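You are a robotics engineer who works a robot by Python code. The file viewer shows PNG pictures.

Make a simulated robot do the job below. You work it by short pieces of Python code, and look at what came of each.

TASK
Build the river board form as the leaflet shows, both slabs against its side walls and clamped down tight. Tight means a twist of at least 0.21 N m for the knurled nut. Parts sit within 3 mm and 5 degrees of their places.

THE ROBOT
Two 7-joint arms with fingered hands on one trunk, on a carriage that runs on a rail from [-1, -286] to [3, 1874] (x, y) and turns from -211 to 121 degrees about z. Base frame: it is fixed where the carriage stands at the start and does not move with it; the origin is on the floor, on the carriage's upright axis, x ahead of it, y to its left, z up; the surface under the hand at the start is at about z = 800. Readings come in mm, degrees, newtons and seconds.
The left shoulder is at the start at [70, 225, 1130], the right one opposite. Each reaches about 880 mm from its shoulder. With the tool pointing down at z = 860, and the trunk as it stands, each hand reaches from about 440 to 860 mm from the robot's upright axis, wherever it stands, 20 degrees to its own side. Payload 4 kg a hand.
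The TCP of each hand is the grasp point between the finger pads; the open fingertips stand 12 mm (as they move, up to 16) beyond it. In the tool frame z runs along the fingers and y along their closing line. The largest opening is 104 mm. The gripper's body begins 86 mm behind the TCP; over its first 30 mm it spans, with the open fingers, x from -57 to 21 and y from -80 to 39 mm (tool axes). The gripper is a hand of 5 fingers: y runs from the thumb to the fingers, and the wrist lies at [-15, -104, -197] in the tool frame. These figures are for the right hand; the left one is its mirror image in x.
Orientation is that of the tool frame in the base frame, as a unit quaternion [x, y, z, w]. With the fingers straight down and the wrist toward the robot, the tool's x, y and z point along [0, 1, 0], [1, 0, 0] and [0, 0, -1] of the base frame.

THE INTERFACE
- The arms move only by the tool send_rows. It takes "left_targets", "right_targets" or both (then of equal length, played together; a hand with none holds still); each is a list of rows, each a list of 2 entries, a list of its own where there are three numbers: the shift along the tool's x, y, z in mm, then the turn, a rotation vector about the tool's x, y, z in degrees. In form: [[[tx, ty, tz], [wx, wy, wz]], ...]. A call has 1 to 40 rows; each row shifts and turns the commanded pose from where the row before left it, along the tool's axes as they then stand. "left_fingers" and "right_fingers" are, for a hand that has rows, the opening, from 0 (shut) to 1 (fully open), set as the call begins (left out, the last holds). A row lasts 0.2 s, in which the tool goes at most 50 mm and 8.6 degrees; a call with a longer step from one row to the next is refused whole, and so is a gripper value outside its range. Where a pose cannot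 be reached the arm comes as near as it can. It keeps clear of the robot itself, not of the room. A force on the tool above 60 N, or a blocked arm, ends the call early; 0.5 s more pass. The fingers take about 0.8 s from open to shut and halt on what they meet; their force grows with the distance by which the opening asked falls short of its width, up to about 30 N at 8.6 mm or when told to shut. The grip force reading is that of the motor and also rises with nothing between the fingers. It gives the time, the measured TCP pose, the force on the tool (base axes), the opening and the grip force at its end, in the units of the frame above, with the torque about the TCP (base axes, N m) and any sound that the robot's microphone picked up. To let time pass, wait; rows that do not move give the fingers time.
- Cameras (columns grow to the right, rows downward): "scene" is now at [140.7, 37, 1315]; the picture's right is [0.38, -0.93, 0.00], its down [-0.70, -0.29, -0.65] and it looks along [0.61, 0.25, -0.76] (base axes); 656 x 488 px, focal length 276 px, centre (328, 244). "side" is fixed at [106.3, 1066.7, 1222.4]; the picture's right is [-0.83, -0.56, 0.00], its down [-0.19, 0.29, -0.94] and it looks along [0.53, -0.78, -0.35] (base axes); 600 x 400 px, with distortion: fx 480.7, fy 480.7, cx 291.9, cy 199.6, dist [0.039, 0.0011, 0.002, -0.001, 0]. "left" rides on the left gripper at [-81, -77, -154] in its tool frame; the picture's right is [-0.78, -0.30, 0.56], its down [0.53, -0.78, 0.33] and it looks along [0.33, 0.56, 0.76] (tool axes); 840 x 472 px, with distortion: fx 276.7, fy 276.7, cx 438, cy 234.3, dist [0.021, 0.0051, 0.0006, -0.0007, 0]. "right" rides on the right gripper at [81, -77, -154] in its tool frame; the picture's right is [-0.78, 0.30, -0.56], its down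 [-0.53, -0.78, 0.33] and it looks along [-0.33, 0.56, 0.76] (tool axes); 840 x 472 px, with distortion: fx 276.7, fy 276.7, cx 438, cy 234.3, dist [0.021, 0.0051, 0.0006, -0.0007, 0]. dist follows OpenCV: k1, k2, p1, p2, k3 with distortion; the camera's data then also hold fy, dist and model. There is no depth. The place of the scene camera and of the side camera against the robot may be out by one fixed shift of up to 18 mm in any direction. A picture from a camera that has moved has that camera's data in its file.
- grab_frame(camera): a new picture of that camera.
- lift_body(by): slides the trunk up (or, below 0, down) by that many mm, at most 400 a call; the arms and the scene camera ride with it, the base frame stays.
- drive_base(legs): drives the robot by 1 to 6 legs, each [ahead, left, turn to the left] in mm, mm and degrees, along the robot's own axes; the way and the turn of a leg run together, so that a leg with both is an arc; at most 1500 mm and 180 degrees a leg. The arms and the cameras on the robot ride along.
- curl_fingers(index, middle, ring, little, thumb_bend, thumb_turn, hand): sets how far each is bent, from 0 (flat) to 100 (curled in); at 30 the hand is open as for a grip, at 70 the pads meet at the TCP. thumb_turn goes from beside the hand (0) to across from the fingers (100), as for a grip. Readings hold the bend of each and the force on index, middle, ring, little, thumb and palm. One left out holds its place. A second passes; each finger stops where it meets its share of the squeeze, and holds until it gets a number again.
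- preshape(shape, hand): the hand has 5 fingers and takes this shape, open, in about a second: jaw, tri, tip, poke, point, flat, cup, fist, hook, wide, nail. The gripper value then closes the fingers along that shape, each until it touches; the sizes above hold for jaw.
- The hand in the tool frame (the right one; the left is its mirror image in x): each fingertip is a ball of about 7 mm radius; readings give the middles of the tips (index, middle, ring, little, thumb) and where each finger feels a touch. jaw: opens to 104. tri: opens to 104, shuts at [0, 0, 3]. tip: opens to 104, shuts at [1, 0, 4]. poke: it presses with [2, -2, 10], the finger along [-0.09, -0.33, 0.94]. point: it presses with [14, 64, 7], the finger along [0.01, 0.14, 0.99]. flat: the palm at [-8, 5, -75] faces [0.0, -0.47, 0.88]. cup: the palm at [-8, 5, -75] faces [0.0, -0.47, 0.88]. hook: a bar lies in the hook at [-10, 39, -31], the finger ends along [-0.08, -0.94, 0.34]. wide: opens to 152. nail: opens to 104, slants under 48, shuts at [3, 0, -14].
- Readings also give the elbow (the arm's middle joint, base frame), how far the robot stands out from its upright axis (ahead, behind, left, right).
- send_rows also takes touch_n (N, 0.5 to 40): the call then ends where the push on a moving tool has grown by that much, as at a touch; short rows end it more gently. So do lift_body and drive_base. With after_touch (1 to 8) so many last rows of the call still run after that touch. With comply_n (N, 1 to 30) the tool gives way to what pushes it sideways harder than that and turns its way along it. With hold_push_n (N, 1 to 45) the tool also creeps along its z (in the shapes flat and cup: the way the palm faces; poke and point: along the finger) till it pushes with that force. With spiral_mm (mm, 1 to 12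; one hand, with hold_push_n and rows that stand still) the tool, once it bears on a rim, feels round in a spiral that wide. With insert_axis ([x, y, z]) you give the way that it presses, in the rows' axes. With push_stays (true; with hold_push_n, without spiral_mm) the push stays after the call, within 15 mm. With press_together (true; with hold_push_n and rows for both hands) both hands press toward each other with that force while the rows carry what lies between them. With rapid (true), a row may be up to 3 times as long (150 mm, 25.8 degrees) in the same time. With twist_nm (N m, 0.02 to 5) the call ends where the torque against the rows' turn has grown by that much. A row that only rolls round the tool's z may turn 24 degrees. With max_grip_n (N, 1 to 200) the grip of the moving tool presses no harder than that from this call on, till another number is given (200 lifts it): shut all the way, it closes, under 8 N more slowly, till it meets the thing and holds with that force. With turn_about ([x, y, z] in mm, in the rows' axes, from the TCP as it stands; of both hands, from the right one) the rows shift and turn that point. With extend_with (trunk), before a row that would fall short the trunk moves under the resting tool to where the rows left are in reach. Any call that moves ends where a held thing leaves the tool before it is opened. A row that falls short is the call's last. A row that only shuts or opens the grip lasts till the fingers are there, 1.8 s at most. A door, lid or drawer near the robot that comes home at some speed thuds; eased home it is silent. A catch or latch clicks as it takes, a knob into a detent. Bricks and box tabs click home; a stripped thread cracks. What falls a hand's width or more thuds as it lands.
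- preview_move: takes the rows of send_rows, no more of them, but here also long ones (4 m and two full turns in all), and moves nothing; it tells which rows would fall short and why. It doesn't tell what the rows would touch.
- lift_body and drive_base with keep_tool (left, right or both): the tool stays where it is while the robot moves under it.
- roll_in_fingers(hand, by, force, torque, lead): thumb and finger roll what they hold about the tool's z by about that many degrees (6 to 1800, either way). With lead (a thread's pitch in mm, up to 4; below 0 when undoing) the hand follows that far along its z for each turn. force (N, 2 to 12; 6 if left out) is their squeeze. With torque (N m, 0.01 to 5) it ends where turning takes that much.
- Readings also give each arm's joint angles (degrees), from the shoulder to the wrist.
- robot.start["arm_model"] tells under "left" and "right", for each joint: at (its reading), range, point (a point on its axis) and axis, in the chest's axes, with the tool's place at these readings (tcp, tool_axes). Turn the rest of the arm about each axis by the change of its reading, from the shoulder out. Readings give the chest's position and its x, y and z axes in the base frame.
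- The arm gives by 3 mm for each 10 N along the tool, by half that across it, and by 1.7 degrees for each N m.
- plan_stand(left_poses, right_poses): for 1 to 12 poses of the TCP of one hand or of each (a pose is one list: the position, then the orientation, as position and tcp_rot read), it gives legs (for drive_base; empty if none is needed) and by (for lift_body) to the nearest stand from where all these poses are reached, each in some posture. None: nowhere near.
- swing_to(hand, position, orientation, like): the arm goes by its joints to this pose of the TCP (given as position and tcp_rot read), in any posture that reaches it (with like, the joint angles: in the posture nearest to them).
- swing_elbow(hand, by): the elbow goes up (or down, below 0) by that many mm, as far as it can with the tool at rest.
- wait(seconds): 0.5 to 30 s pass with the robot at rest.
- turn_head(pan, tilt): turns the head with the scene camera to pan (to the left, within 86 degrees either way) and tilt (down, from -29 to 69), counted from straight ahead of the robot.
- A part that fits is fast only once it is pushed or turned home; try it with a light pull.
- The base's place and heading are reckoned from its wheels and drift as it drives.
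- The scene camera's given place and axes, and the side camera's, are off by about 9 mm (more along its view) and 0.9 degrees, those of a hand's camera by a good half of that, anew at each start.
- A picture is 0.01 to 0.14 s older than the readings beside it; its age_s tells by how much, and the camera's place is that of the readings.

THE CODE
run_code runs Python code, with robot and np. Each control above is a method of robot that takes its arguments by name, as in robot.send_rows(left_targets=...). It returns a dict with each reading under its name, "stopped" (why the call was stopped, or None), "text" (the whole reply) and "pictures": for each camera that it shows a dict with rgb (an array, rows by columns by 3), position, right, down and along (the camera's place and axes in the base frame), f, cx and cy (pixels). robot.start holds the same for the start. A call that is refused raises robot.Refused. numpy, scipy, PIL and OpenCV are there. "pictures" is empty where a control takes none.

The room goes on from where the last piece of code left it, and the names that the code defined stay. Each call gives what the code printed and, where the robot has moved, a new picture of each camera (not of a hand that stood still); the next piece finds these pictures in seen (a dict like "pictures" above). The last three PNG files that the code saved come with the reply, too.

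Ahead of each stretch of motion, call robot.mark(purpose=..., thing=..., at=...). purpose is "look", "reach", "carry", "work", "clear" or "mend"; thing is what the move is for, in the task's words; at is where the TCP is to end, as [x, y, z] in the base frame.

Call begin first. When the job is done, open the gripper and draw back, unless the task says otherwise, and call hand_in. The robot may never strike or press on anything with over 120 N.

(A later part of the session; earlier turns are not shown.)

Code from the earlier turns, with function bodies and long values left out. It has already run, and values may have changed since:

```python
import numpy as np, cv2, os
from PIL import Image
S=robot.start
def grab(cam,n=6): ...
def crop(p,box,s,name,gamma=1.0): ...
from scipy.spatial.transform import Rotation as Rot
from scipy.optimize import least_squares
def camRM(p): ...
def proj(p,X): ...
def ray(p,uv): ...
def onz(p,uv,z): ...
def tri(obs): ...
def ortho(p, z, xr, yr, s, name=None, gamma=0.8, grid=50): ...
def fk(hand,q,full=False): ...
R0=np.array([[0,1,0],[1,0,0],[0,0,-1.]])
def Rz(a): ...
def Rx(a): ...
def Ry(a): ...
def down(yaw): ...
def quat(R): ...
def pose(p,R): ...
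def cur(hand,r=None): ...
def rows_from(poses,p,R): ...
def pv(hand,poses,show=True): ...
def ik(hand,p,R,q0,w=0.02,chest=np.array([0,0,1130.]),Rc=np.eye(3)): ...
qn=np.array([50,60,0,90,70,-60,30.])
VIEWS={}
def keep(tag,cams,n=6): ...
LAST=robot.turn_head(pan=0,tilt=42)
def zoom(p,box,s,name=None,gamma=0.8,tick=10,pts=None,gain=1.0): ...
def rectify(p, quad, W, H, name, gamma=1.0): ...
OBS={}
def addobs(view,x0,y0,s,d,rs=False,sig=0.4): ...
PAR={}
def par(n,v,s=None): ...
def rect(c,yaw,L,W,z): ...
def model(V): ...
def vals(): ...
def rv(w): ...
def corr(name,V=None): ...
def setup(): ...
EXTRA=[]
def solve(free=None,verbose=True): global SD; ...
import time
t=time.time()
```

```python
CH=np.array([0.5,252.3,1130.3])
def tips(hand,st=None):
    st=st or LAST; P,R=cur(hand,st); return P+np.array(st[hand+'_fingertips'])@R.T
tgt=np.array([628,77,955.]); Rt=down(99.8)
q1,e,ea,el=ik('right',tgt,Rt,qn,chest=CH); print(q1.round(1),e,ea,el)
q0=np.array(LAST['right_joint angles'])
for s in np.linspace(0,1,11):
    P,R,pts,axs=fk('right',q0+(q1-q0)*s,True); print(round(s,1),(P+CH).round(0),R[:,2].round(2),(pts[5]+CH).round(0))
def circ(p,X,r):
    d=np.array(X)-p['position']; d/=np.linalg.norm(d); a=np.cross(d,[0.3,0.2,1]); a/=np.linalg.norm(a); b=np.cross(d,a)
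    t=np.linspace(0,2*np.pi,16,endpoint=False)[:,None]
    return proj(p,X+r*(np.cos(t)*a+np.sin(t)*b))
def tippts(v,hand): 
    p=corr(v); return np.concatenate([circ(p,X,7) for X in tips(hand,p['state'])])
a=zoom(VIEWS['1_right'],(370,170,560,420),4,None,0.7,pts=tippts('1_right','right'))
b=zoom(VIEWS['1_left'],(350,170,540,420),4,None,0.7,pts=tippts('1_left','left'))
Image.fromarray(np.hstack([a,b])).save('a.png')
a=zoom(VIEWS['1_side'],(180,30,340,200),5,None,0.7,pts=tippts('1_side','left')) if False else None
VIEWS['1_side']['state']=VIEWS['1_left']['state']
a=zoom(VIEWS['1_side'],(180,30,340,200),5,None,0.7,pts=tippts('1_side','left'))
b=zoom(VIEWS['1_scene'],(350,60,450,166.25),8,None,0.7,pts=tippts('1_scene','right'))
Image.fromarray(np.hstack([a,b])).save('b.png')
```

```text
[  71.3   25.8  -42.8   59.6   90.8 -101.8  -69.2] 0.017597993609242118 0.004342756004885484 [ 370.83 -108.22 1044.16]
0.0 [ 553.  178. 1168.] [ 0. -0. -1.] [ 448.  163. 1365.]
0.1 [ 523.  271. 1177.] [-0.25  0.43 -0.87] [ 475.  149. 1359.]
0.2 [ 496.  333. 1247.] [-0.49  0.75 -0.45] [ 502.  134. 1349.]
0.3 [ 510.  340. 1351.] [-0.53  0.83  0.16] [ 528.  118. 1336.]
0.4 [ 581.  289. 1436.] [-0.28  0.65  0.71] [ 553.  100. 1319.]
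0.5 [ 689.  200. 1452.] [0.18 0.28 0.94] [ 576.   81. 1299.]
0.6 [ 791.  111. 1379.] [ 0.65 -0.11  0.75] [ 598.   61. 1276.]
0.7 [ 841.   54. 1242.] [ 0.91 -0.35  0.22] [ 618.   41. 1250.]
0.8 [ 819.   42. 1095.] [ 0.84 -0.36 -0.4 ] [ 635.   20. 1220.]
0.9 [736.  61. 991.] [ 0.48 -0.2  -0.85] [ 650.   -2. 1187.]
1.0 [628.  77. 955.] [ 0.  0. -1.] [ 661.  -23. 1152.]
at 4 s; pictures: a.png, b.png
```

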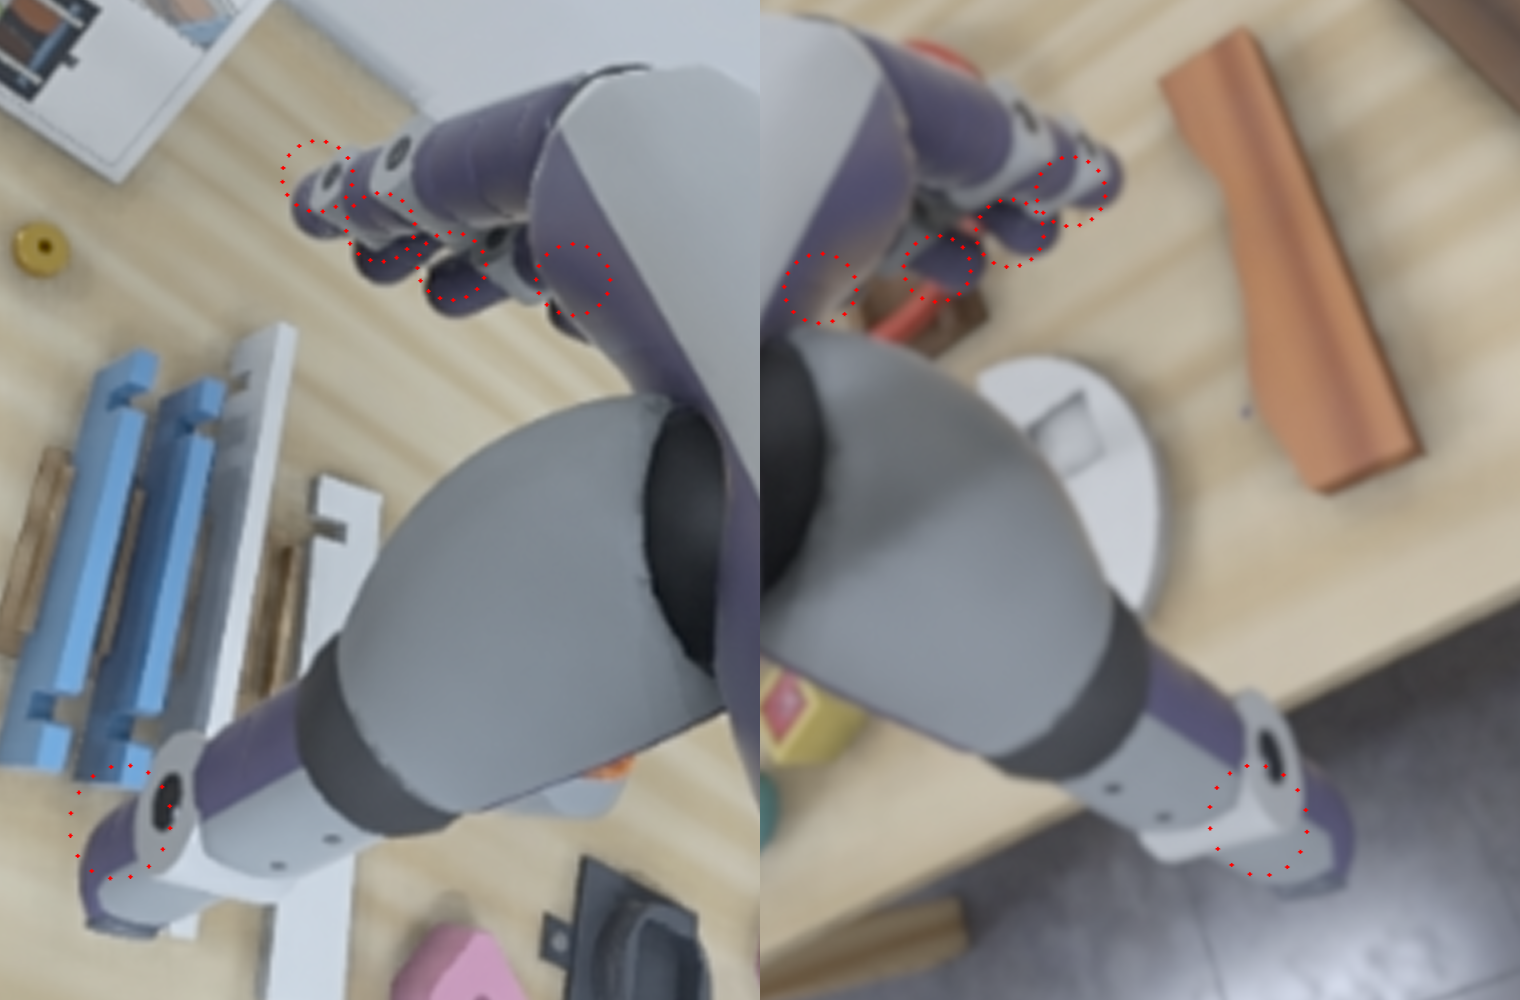

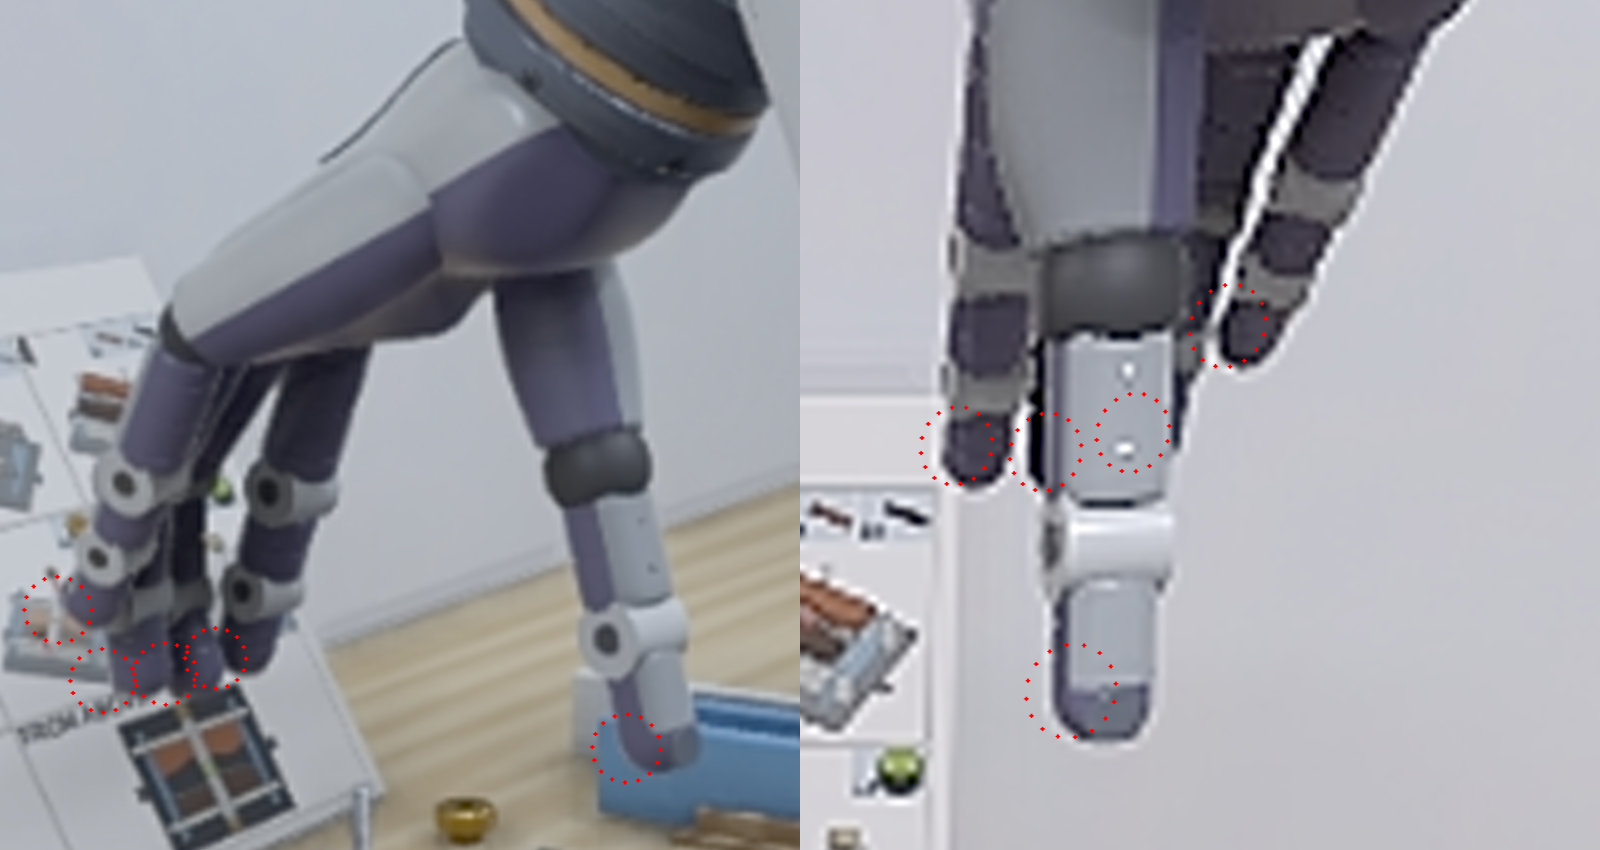

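```python
TIPOBS=[]  # (view, hand, finger, uv, sigma px)
def addtips(view,hand,x0,y0,s,d,sig):
    for i,(a,b) in d.items(): TIPOBS.append((view,hand,i,np.array([x0+a/s,y0+b/s]),sig))
addtips('1_right','right',370,170,4,{0:(322,208),1:(385,254),2:(455,287)},1.2); addtips('1_right','right',370,170,4,{4:(133,880)},2.5)
addtips('1_left','left',350,170,4,{0:(334,179),1:(270,226),2:(195,262)},1.2); addtips('1_left','left',350,170,4,{4:(543,840)},2.5)
addtips('1_side','left',180,30,5,{0:(248,646),1:(198,667),2:(138,665),3:(92,598),4:(662,738)},1.5)
addtips('1_scene','right',350,60,8,{0:(175,455),4:(303,695),3:(445,337)},1.2)
def tipres(V,M):
    out=[];cache={}
    for view,hand,i,uv,sig in TIPOBS:
        if view not in cache: cache[view]=corr(view,V)
        p=cache[view]
        if p['cam']==hand:
            # camera and tips ride together: use the nominal mount
            Rm0=np.array(MOUNT[hand][1]); m=V['m_'+hand]; q=dict(p); q['position']=MOUNT[hand][0]+Rm0.T@m[:3]; q['right'],q['down'],q['along']=rv(m[3:]).T@Rm0
            out.append((proj(q,np.array(p['state'][hand+'_fingertips'][i]))-uv)/sig)
        else: out.append((proj(p,tips(hand,p['state'])[i])-uv)/sig)
    return np.concatenate(out)
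MOUNT={}
for c,sx in(('left',-81),('right',81)):
    Rm=np.mean([camRM(VIEWS[t+'_'+c])@R0 for t in '01'],axis=0); U,_,Vt=np.linalg.svd(Rm); MOUNT[c]=(np.array([sx,-77,-154.]),U@Vt)
EXTRA[:]=[tipres]
solve(); 
for k in ['m_left','m_right','m_scene','m_side','shift_scene','base0','plate','pdim','groove','stud','zt','b1','b2','bdim','w1','w2','wdim']: print(k,PAR[k][0],'+-',SD[k])
print(tipres(vals(),None).round(1))
b=PAR['b1'][0]; tgt=np.array([b[0]-3,b[1],955.]); Rt=down(90+b[2])
q1,e,ea,el=ik('right',tgt,Rt,qn,chest=CH)
robot.mark(purpose='reach',thing='end wall',at=[float(b[0]),float(b[1]),840.])
try:
    LAST=robot.swing_to(hand='right',position=tgt.tolist(),orientation=quat(Rt),like=q1.tolist()); print(LAST['text'])
except robot.Refused as e: print('refused',e)
```

```text
1_right rms 0.45 [('spA', 1.3)]
1_left rms 0.43 []
0_left rms 0.63 [('pNL', 1.5), ('stFt', 2.3)]
1_scene rms 0.37 [('b1NL', 1.0)]
0_right rms 0.41 []
0_scene rms 0.47 [('rNR', 1.1), ('stFt', 1.3)]
0_side rms 0.27 []
m_left [-6.22  0.53  0.54 -0.42 -0.26  0.29] +- [0.67 0.65 1.04 0.12 0.12 0.11]
m_right [-1.03 -4.79  3.72 -0.49  0.4  -0.17] +- [0.65 0.62 1.08 0.12 0.11 0.11]
m_scene [-5.01 10.6  -0.57 -0.59 -0.1  -0.29] +- [3.58 4.28 4.99 0.1  0.13 0.11]
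m_side [ 2.6   6.47 13.61 -0.35  0.16 -0.13] +- [1.68 1.32 2.27 0.1  0.14 0.11]
shift_scene [  3.85  -6.   -10.52] +- [3.68 3.66 5.5 ]
base0 [-0.08 -1.09  0.12] +- [1.   1.2  0.07]
plate [586.66 333.72   0.03 813.25] +- [1.05 0.72 0.13 1.22]
pdim [242.53 308.78] +- [0.69 0.77]
groove [116.03  13.81 191.33] +- [0.3  0.19 0.52]
stud [105.28 891.45] +- [0.32 1.09]
zt [799.28] +- [1.45]
b1 [635.68  78.56   9.78 853.46] +- [1.35 1.02 0.16 1.23]
b2 [641.82  39.75   9.74 854.63] +- [1.41 1.1  0.19 1.3 ]
bdim [189.27  11.77] +- [0.6 0.2]
w1 [649.07  -0.35   9.88 848.95] +- [1.5  1.18 0.15 1.33]
w2 [ 607.81 -100.63   12.54  810.33] +- [1.63 1.41 0.15 1.47]
wdim [289.44  11.59  45.19] +- [0.9  0.42 0.45]
[ 0.2 -1.   0.3  0.   0.8  1.3 -0.8 -0.7  0.   1.1  0.3  0.2  0.5  0.2 -0.7 -1.3 -0.1  0.2  0.  -0.6 -0.1  0.6  0.3  0.1 -0.6 -0.3 -0.2 -0.5 -1.1  0.3  0.1
 -0.7]
time_s: 9.6
left_position: [416.8, 651.0, 1060.6]
left_tcp_rot: [0.707, 0.707, 0.0, 0.0]
left_force: [-0.1, 0.2, 0.0]
left_wrist_torque: [-0.02, -0.01, -0.03]
left_width: 103.4
left_finger_force: 0.1
left_shape: jaw
left_bend: [30.0, 30.0, 30.0, 30.0, 30.0, 97.0]
left_finger forces: [0.0, 0.0, 0.1, 0.1, 0.1, 0.0]
left_fingertips: [[-5.8, 58.0, 3.3], [10.5, 58.6, 3.2], [28.5, 60.4, 0.7], [43.2, 57.4, -19.1], [0.3, -59.0, 1.9]]
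left_joint angles: [18.4, 71.9, 20.5, 126.9, 76.8, -101.0, 29.5]
left_elbow: [116.9, 804.1, 1041.1]
right_position: [632.1, 78.2, 954.9]
right_tcp_rot: [-0.086, 0.996, 0.001, 0.001]
right_force: [0.8, 0.0, -0.8]
right_wrist_torque: [0.01, 0.01, 0.03]
right_width: 103.8
right_finger_force: 0.0
right_shape: jaw
right_bend: [30.0, 30.0, 30.0, 30.0, 30.0, 97.0]
right_finger forces: [0.1, 0.0, 0.0, 0.1, 0.0, 0.0]
right_fingertips: [[6.8, 58.7, 2.8], [-11.0, 58.7, 3.9], [-27.7, 58.4, 0.1], [-42.4, 57.0, -19.7], [0.9, -58.9, 2.6]]
right_joint angles: [71.6, 24.8, -42.1, 58.0, 89.9, -102.2, -70.1]
right_elbow: [373.5, -101.6, 1042.9]
trunk travel left (down, up): [-625.0, 315.0]
robot x, y, heading: [0.9, 252.0, -0.2]
stands out: [718.0, 228.0, 1842.0, 759.0]
chest position: [0.3, 252.4, 1130.7]
chest axes: [[1.0, 0.0001, 0.0], [-0.0001, 1.0, 0.0], [0.0, 0.0, 1.0]]
head pan, tilt: [0.0, 41.9]
at 10 s; pictures: scene, right, side
```

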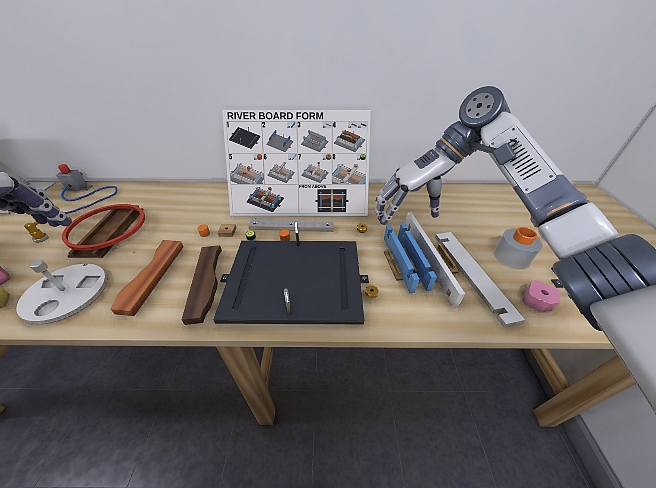

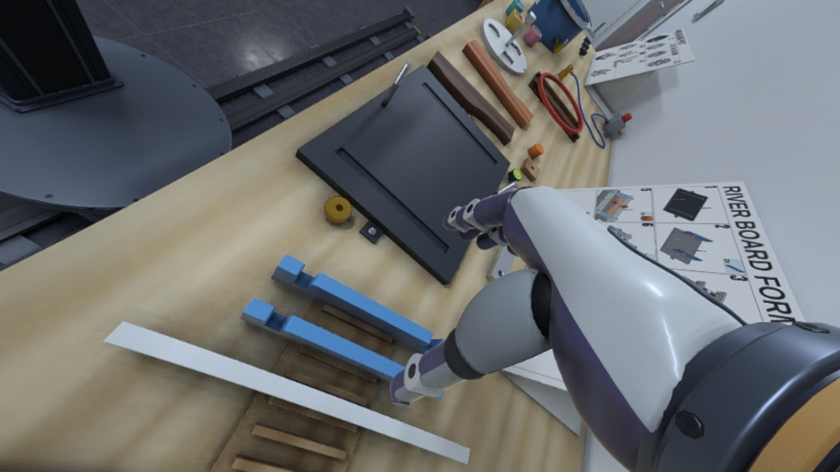

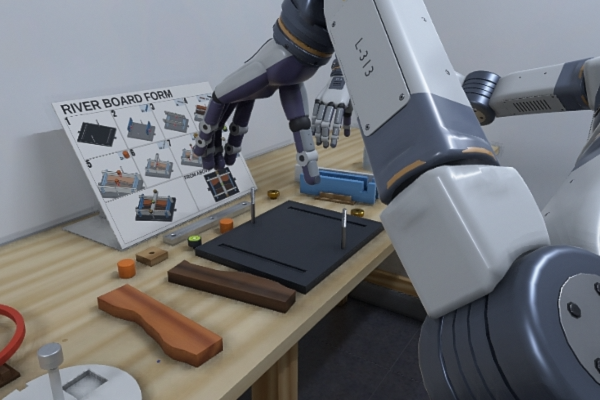

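```python
keep('2',['right','scene','side'],8)
def MP(keys=None):
    M=model(vals()); return np.array([M[k] for k in (keys or M)])
p=corr('2_right')
zoom(p,(90,230,490,472),4,'a.png',0.8)
zoom(p,(280,30,580,300),5,'b.png',0.7)
M=model(vals())
for k in M:
    uv=proj(p,M[k])
    if 90<uv[0]<490 and 230<uv[1]<472: print('a',k,((uv-[90,230])*4).round(0))
    if 280<uv[0]<580 and 30<uv[1]<300: print('b',k,((uv-[280,30])*5).round(0))
zoom(corr('2_scene'),(360,150,480,260),8,'c.png',0.8,pts=tippts('2_scene','right'))
```

```text
b pFL [1150.  666.]
a pFR [1438.  214.]
b pFR [ 847. 1268.]
b pNL [713. 174.]
b pNR [ 87. 603.]
b gL_fl [1086.  661.]
b gL_fr [1075.  680.]
b gL_nl [725. 263.]
b gL_nr [707. 277.]
a gR_fl [1437.   70.]
b gR_fl [ 847. 1087.]
a gR_fr [1422.   98.]
b gR_fr [ 827. 1122.]
b gR_nl [307. 589.]
b gR_nr [271. 617.]
b stFb [997. 874.]
b stFt [1180.  764.]
b stNb [515. 383.]
b stNt [643. 171.]
a b1FL [1462.  463.]
a b1FR [1451.  508.]
a b1NL [783. 105.]
b b1NL [  29. 1132.]
a b1NR [748. 153.]
a b2FL [1423.  623.]
a b2FR [1409.  677.]
a b2NL [654. 275.]
a b2NR [609. 334.]
a w1FL [1520.  877.]
a w1FR [1509.  938.]
a w1NL [127. 384.]
a w1NR [ 47. 462.]
b H1 [1263.  830.]
b H2 [1195.  998.]
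b H3 [1106. 1215.]
a b1NLb [756. 158.]
b blk [1263.  689.]
b dFL [1171.  493.]
b dFR [1153.  556.]
b dNL [784. 106.]
b dNR [756. 145.]
b faBL [1252. 1258.]
b faTL [1474. 1289.]
b k1 [1300.  900.]
a k2 [1558.  291.]
b k3 [1069.  563.]
b lev [1186.  721.]
b lfBL [1349.  798.]
a nutF [1546.  376.]
b nutN [296. 894.]
b rFL [1265.  429.]
b rFR [1237.  466.]
b rNL [971.  45.]
b rNR [931.  74.]
b sL [942. 437.]
a sR [1128.    8.]
b sR [ 460. 1009.]
b spA [1129.  872.]
b spB [1297.  592.]
at 10 s; pictures: a.png, b.png, c.png
```

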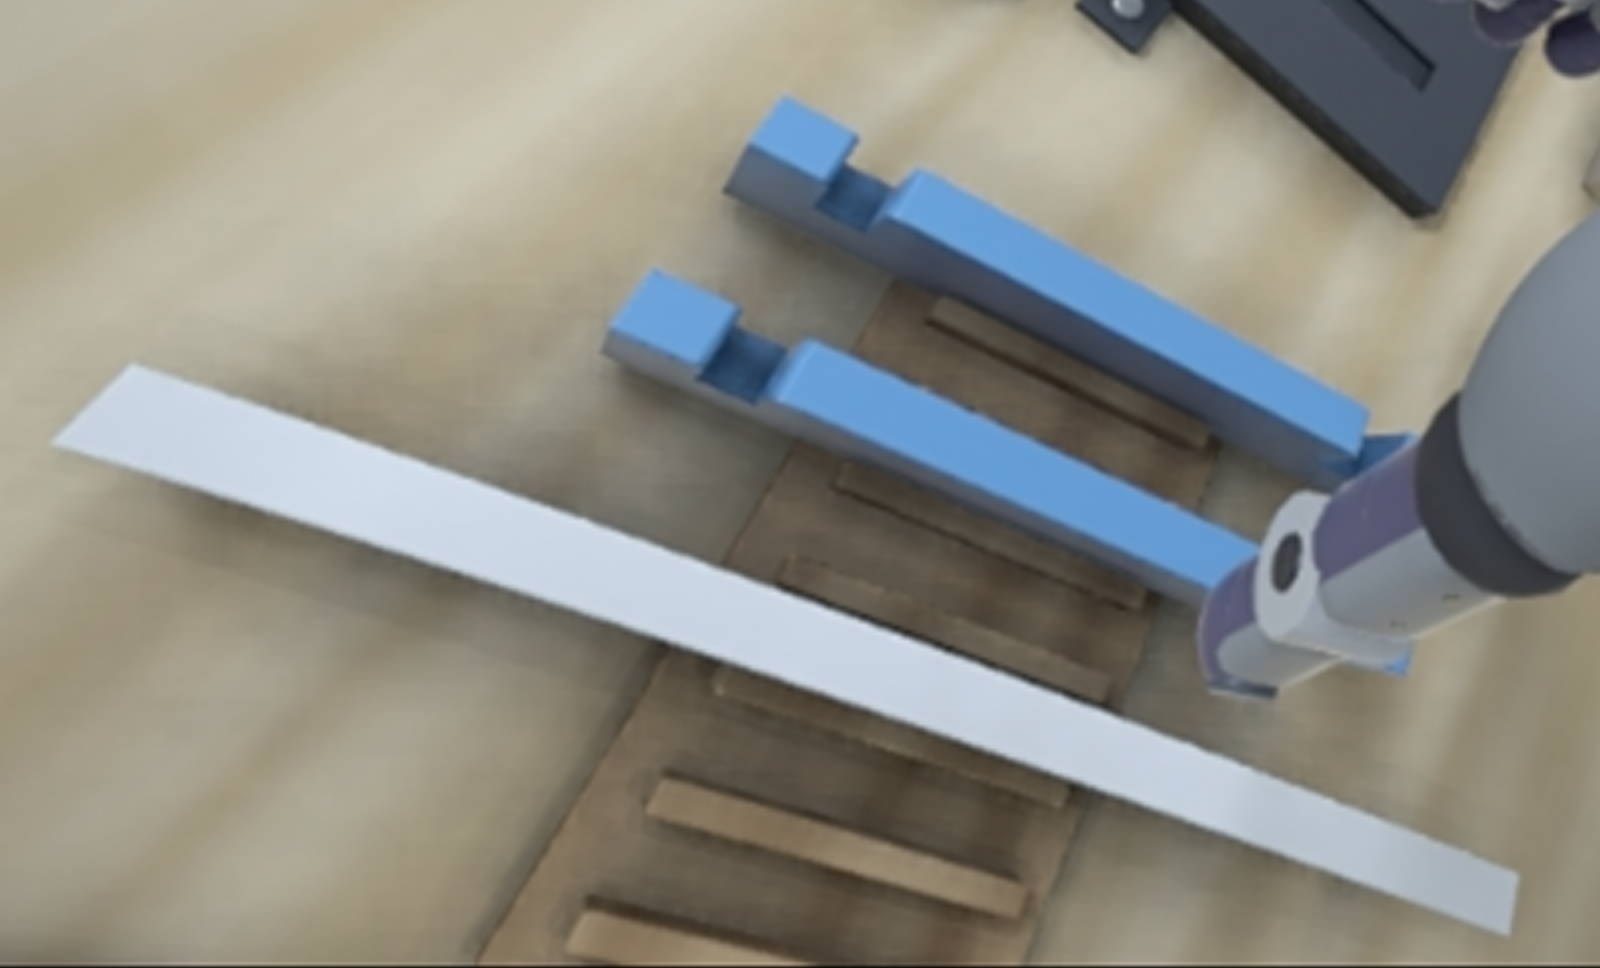

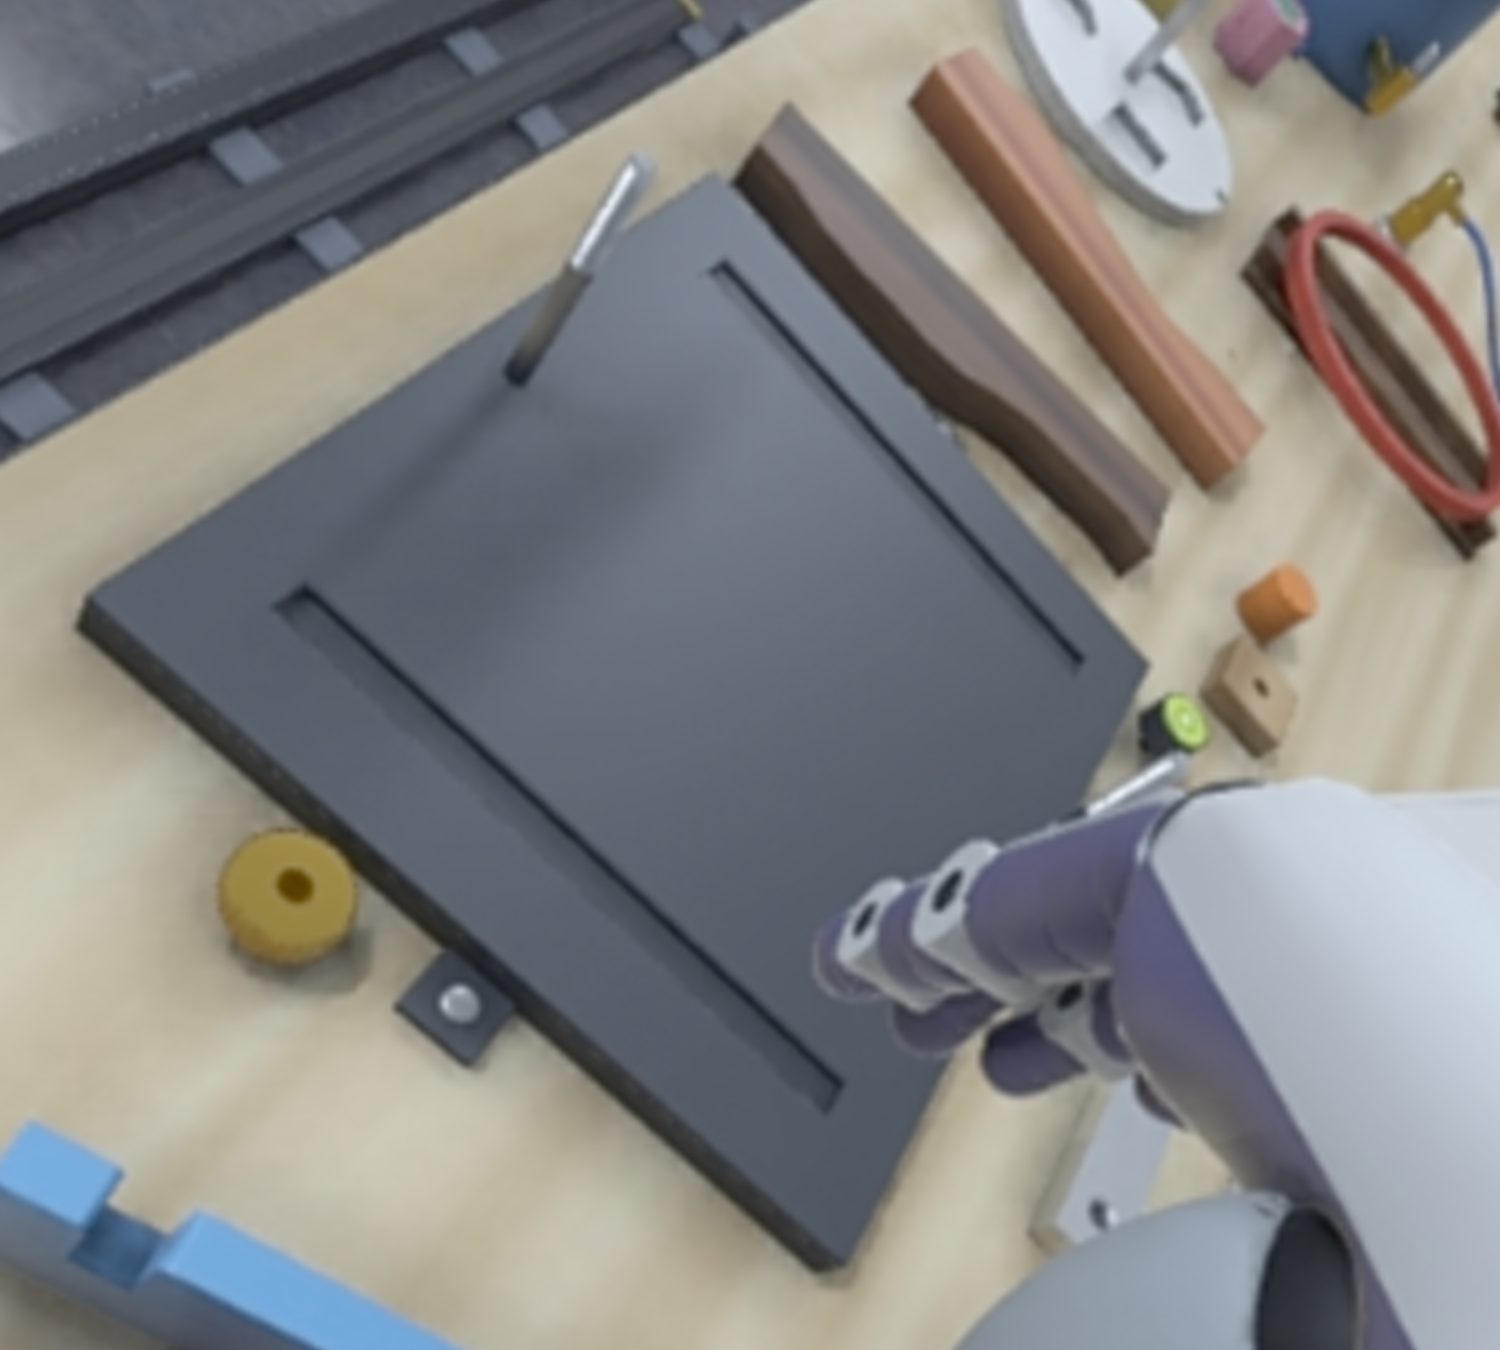

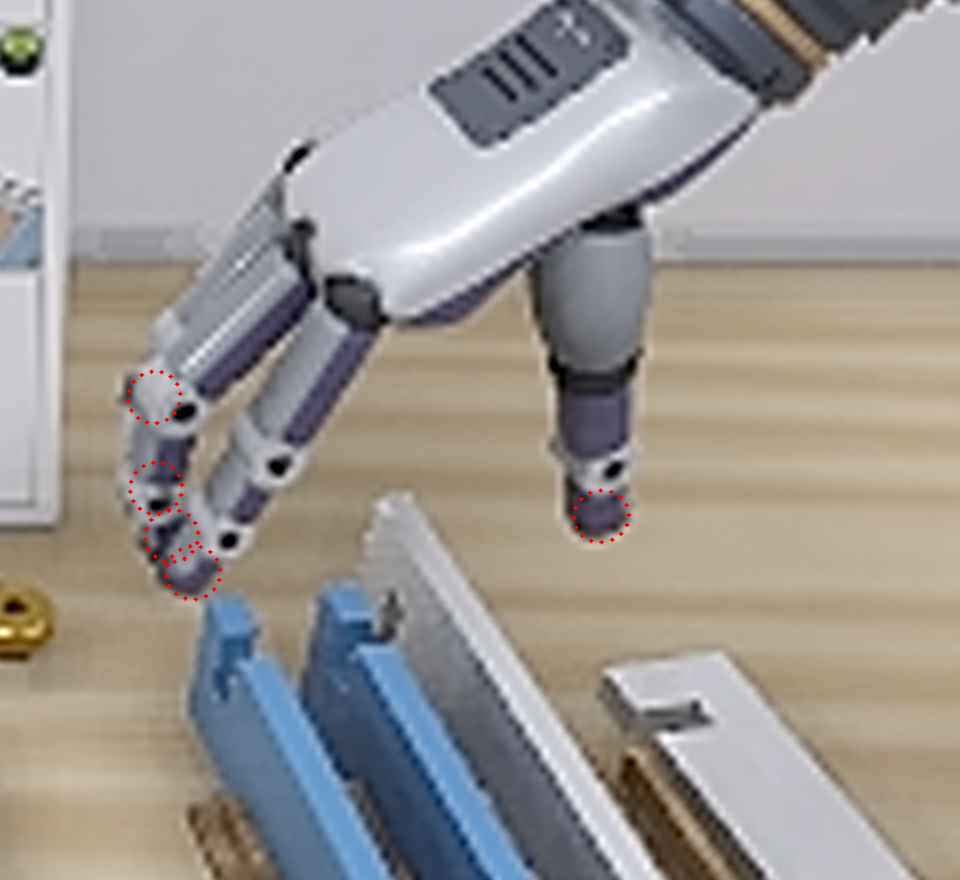

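```python
addobs('2_right',90,230,4,dict(b1NL=(785,96),b1NR=(750,143),b2NL=(655,268),b2NR=(609,325),b2FR=(1407,675),w1NL=(134,363),w1NR=(52,443),w1FL=(1519,876),w1FR=(1508,935),
  b1nNoL=(860,137),b1nNoR=(827,181),b1nNiL=(918,168),b1nNiR=(887,216),b1nFiL=(1369,412),b1nFiR=(1355,456),b2nNoL=(741,311),b2nNoR=(700,364),b2nNiL=(809,338),b2nNiR=(770,399),b1NRb=(724,189)))
addobs('0_left',400,0,3.5,dict(b1nNoL=(1217,221),b1nNoR=(1264,185),b1nNiL=(1162,209),b1nNiR=(1207,174),b1nFiL=(826,116),b1nFiR=(850,90),b1nFoL=(793,108),b1nFoR=(816,83),b1nNiLb=(1153,261),b1nNoLb=(1194,275)))
addobs('2_right',280,30,5,dict(pFL=(1149,663),pFR=(846,1262),pNL=(713,170),pNR=(87,597),gL_fl=(1086,660),gL_nl=(726,259),gL_nr=(706,273),gR_fl=(847,1083),gR_fr=(827,1116),gR_nl=(306,583),gR_nr=(271,610),stNb=(517,378),stNt=(642,162),stFt=(1180,762),H3=(1103,1213),blk=(1261,687),dFL=(1171,492),dNL=(788,102),lev=(1185,720),nutN=(294,885),rFL=(1264,429),rNL=(973,45),sR=(459,1002),spB=(1297,590)))
addobs('0_right',110,130,4,dict(w2nFoL=(968,443),w2nFiL=(960,460),w2nFoB=(1010,452),w2nFiB=(1006,475),w2nNiL=(807,967),w2nNoL=(793,1008),w2nNiB=(865,975),w2nNoB=(855,1012)),rs=True)
addobs('1_right',300,200,5,dict(w2nNiL=(683,1108),w2nNoL=(672,1148),w2nNiB=(733,1111),w2nNoB=(729,1152),w2nFoB=(783,504),w2nFiB=(781,529)))
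addtips('2_scene','right',360,150,8,{0:(186,568),4:(598,511)},0.8)
VIEWS['2_scene']['same']='1_scene'
par('bnotch',[62,76,25,48]); par('wnotch',[109,123,22])
_model0=model
def model(V):
    M=_model0(V)
    ni,no,nd,bh=V['bnotch']; L,T=V['bdim']
    for nm in('b1','b2'):
        cx,cy,yaw,z=V[nm]; R=Rz(yaw); c=np.array([cx,cy,z])
        for e,a in(('N',-1),('F',1)):
            for sd_,b in(('L',1),('R',-1)):
                M[nm+e+sd_+'b']=c+R@[a*L/2,b*T/2,-bh]
                for io,x in(('i',ni),('o',no)):
                    M[nm+'n'+e+io+sd_]=c+R@[a*x,b*T/2,0]; M[nm+'n'+e+io+sd_+'b']=c+R@[a*x,b*T/2,-nd]
    ni,no,nd=V['wnotch']; cx,cy,yaw,z=V['w2']; R=Rz(yaw); c=np.array([cx,cy,z]); H=V['wdim'][2]
    for e,a in(('N',-1),('F',1)):
        for io,x in(('i',ni),('o',no)):
            M['w2n'+e+io+'L']=c+R@[a*x,H/2,0]; M['w2n'+e+io+'B']=c+R@[a*x,H/2-nd,0]
    return M
del PAR['X_b1NLb']
_corr0=corr
def corr(name,V=None):
    if 'same' in VIEWS[name]:
        q=_corr0(VIEWS[name]['same'],V); q['rgb']=VIEWS[name]['rgb']; q['state']=VIEWS[name]['state']; return q
    return _corr0(name,V)
solve()
def show(ks):
    for k in ks: print(k,PAR[k][0],'+-',SD.get(k))
show(['m_left','m_right','v_2_right','base0','plate','pdim','groove','stud','zt','b1','b2','bdim','bnotch','w1','w2','wdim','wnotch'])
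print(tipres(vals(),None).round(1))
P,R=fk('right',LAST['right_joint angles']); print(P+LAST['chest position'],LAST['right_position'], VIEWS['2_right']['position']-cur('right')[1]@MOUNT['right'][0])
```

```text
1_right rms 0.5 [('spA', 1.4), ('b1NL', 1.1), ('w2nNoL', 1.4)]
1_left rms 0.45 []
0_left rms 0.75 [('pNL', 1.5), ('stFt', 2.4), ('b1nNoR', 1.6), ('b1nNiL', 1.4), ('b1nFiL', 1.6)]
1_scene rms 0.4 [('b1NL', 1.1)]
0_right rms 0.5 [('b2NL', 1.0), ('w1NL', 1.0), ('w2nFoL', 1.2)]
0_scene rms 0.48 [('rNR', 1.1), ('stFt', 1.4)]
0_side rms 0.27 []
2_right rms 0.45 [('b2nNoL', 1.0), ('b1NRb', 1.0)]
m_left [-6.31  0.91  0.61 -0.34 -0.23  0.32] +- [0.64 0.62 0.99 0.11 0.11 0.1 ]
m_right [-1.44 -4.74  2.88 -0.54  0.48 -0.14] +- [0.51 0.54 0.83 0.09 0.07 0.09]
v_2_right [ 0.18 -0.49 -0.28 -0.04 -0.02  0.07] +- [0.69 0.75 0.57 0.07 0.07 0.05]
base0 [-0.93 -0.54  0.06] +- [0.88 1.04 0.06]
plate [586.04 333.43  -0.08 813.56] +- [0.66 0.54 0.1  0.84]
pdim [242.52 308.58] +- [0.53 0.61]
groove [115.96  13.76 191.44] +- [0.23 0.18 0.41]
stud [105.42 891.88] +- [0.25 0.77]
zt [799.49] +- [1.12]
b1 [634.42  78.18   9.47 853.98] +- [0.8  0.62 0.13 0.84]
b2 [640.78  38.99   9.51 854.6 ] +- [0.84 0.67 0.14 0.88]
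bdim [188.92  11.77] +- [0.45 0.12]
bnotch [63.77 77.73 21.65 48.06] +- [0.2  0.23 0.46 0.63]
w1 [647.9   -0.47   9.5  849.61] +- [0.91 0.72 0.11 0.91]
w2 [ 606.28 -100.8    12.45  810.71] +- [1.04 0.89 0.13 1.09]
wdim [289.65  11.76  45.43] +- [0.7  0.2  0.41]
wnotch [109.79 122.41  22.52] +- [0.38 0.4  0.38]
[ 0.3 -1.2  0.4 -0.2  0.7  1.  -0.5 -1.2 -0.   1.1  0.3  0.1  0.4  0.2 -0.7 -1.4 -0.2  0.3 -0.  -0.4 -0.2  0.7  0.3  0.2 -0.5 -0.2 -0.4 -0.6 -1.1  0.1 -0.1
 -0.7  1.3  0.4  0.5  0.5]
[631.75  78.36 955.63] [632.1, 78.2, 954.9] [632.68  78.48 956.12]
at 10 s; pictures: none, as the robot has not moved
```

```python
from scipy.spatial.transform import Slerp
from scipy.interpolate import PchipInterpolator
CMD={'right':(tgt.copy(),Rt.copy()),'left':(np.array([416.6,650.0,1060.9]),down(-0.05))}
def est(hand,r=None):
    r=r or LAST; P,R=fk(hand,r[hand+'_joint angles']); Rc=np.array(r['chest axes']).T
    return Rc@P+np.array(r['chest position']),Rc@R
def brief(r,hands=('left','right')):
    print('t',r['time_s'],'stopped:',r['stopped'],'| chest',r['chest position'])
    for h in hands:
        P,R=cur(h,r); Pe,Re=est(h,r); pc,Rc=CMD[h]
        print(h,'pos',P,'fk',Pe,'cmd',pc,'rot err',np.degrees(Rot.from_matrix(R@Rc.T).as_rotvec()),'\n   F',r[h+'_force'],'T',r[h+'_wrist_torque'],'w',r[h+'_width'],'grip',r[h+'_finger_force'],'ff',r[h+'_finger forces'],'q',r[h+'_joint angles'])
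    std=set(S.keys())
    for k in r:
        if k not in std and k not in('taken',): print('  ',k,':',r[k])
def path(p0,R0_,wps,v=40.,w=7.5,n=None,ease=True,blend=25.):
    """poses through waypoints, corners rounded, eased; v mm and w deg a row at most"""
    Ps=[np.array(p0,float)]+[np.array(p,float) for p,_ in wps]; Rs=[R0_]+[R for _,R in wps]
    seg=[max(np.linalg.norm(Ps[i+1]-Ps[i])/v,np.degrees(Rot.from_matrix(Rs[i].T@Rs[i+1]).magnitude())/w,1e-3) for i in range(len(wps))]
    T=np.r_[0,np.cumsum(seg)]; sl=Slerp(T,Rot.from_matrix(np.array(Rs))); Ps=np.array(Ps)
    def at(t):
        t=min(max(t,0),T[-1]); p=np.array([np.interp(t,T,Ps[:,k]) for k in range(3)])
        for i in range(1,len(T)-1):
            h=min(blend/v,seg[i-1]/2,seg[i]/2)
            if abs(t-T[i])<h:
                d0=(Ps[i]-Ps[i-1])/seg[i-1]; d1=(Ps[i+1]-Ps[i])/seg[i]; p=p+(d1-d0)*(h-abs(t-T[i]))**2/(4*h)
        return p,sl(t).as_matrix()
    N=n or int(np.ceil(T[-1]+(1.5 if ease else 0)))
    wts=np.ones(N)
    if ease and N>=3: wts[0]=0.5; wts[-1]=0.35; wts[-2]=0.75 if N>3 else 1
    ts=np.cumsum(wts)/wts.sum()*T[-1]
    return [at(t) for t in ts]
def send(plans,fingers=None,still=0,quiet=False,**kw):
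    """plans: hand -> list of poses"""
    global LAST
    N=max(len(v) for v in plans.values())+still; args={}
    for h,ps in plans.items():
        ps=list(ps) or [CMD[h]]; ps=ps+[ps[-1]]*(N-len(ps)); args[h+'_targets']=rows_from(ps,*CMD[h]); plans[h]=ps
    for h,f in (fingers or {}).items(): args[h+'_fingers']=float(f)
    LAST=robot.send_rows(**args,**kw)
    for h,ps in plans.items(): CMD[h]=(np.array(ps[-1][0],float),ps[-1][1])
    if not quiet: brief(LAST,list(plans))
    return LAST
def go(hand,wps,f=None,v=40.,w=7.5,n=None,still=0,ease=True,check=True,blend=25.,**kw):
    ps=path(*CMD[hand],wps,v,w,n,ease,blend)
    if check:
        t=robot.preview_move(**{hand+'_targets':rows_from(ps,*CMD[hand])})['text']
        if 'every row is in reach' not in t: print(t); raise RuntimeError('not in reach')
    return send({hand:ps},None if f is None else {hand:f},still,**kw)
def grip(hand,f,n=1,**kw): return send({hand:[CMD[hand]]*n},{hand:f},**kw)
b=PAR['b1'][0]; Rg=down(90+b[2]); G1=np.array([b[0],b[1],b[3]-16])+5*Rg[:,0]
go('right',[(G1+[0,0,36],Rg)],f=22/104,v=20)
print(LAST['right_fingertips'])
keep('3',['right','scene','side'],4); VIEWS['3_scene']['same']='1_scene'
zoom(corr('3_scene'),(360,170,460,290),8,'a.png',0.8,pts=tippts('3_scene','right'))
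zoom(corr('3_right'),(250,180,550,420),4,'b.png',0.8,pts=np.r_[tippts('3_right','right'),proj(corr('3_right'),MP([k for k in model(vals()) if k[:2] in('b1','b2')]))])
```

```text
t 11.3 stopped: None | chest [1.4, 252.3, 1130.2]
right pos [630.5  77.6 873.4] fk [630.75  78.59 874.8 ] cmd [629.48  77.36 873.98] rot err [0.1  0.12 0.05] 
   F [-0.2, 0.1, -0.4] T [-0.02, 0.01, 0.0] w 22.2 grip 0.1 ff [0.0, 0.1, 0.1, 0.0, 0.0, 0.1] q [64.7, 25.7, -44.7, 58.2, 88.8, -95.3, -74.7]
   right joints allow a turn about the tool's z of : [150.0, -50.0]
[[5.2, 15.6, 3.7], [-11.5, 16.7, 4.6], [-26.6, 18.4, 0.3], [-41.9, 21.1, -11.8], [-0.8, -18.0, 3.8]]
at 11 s; pictures: scene, right, side, a.png, b.png
```

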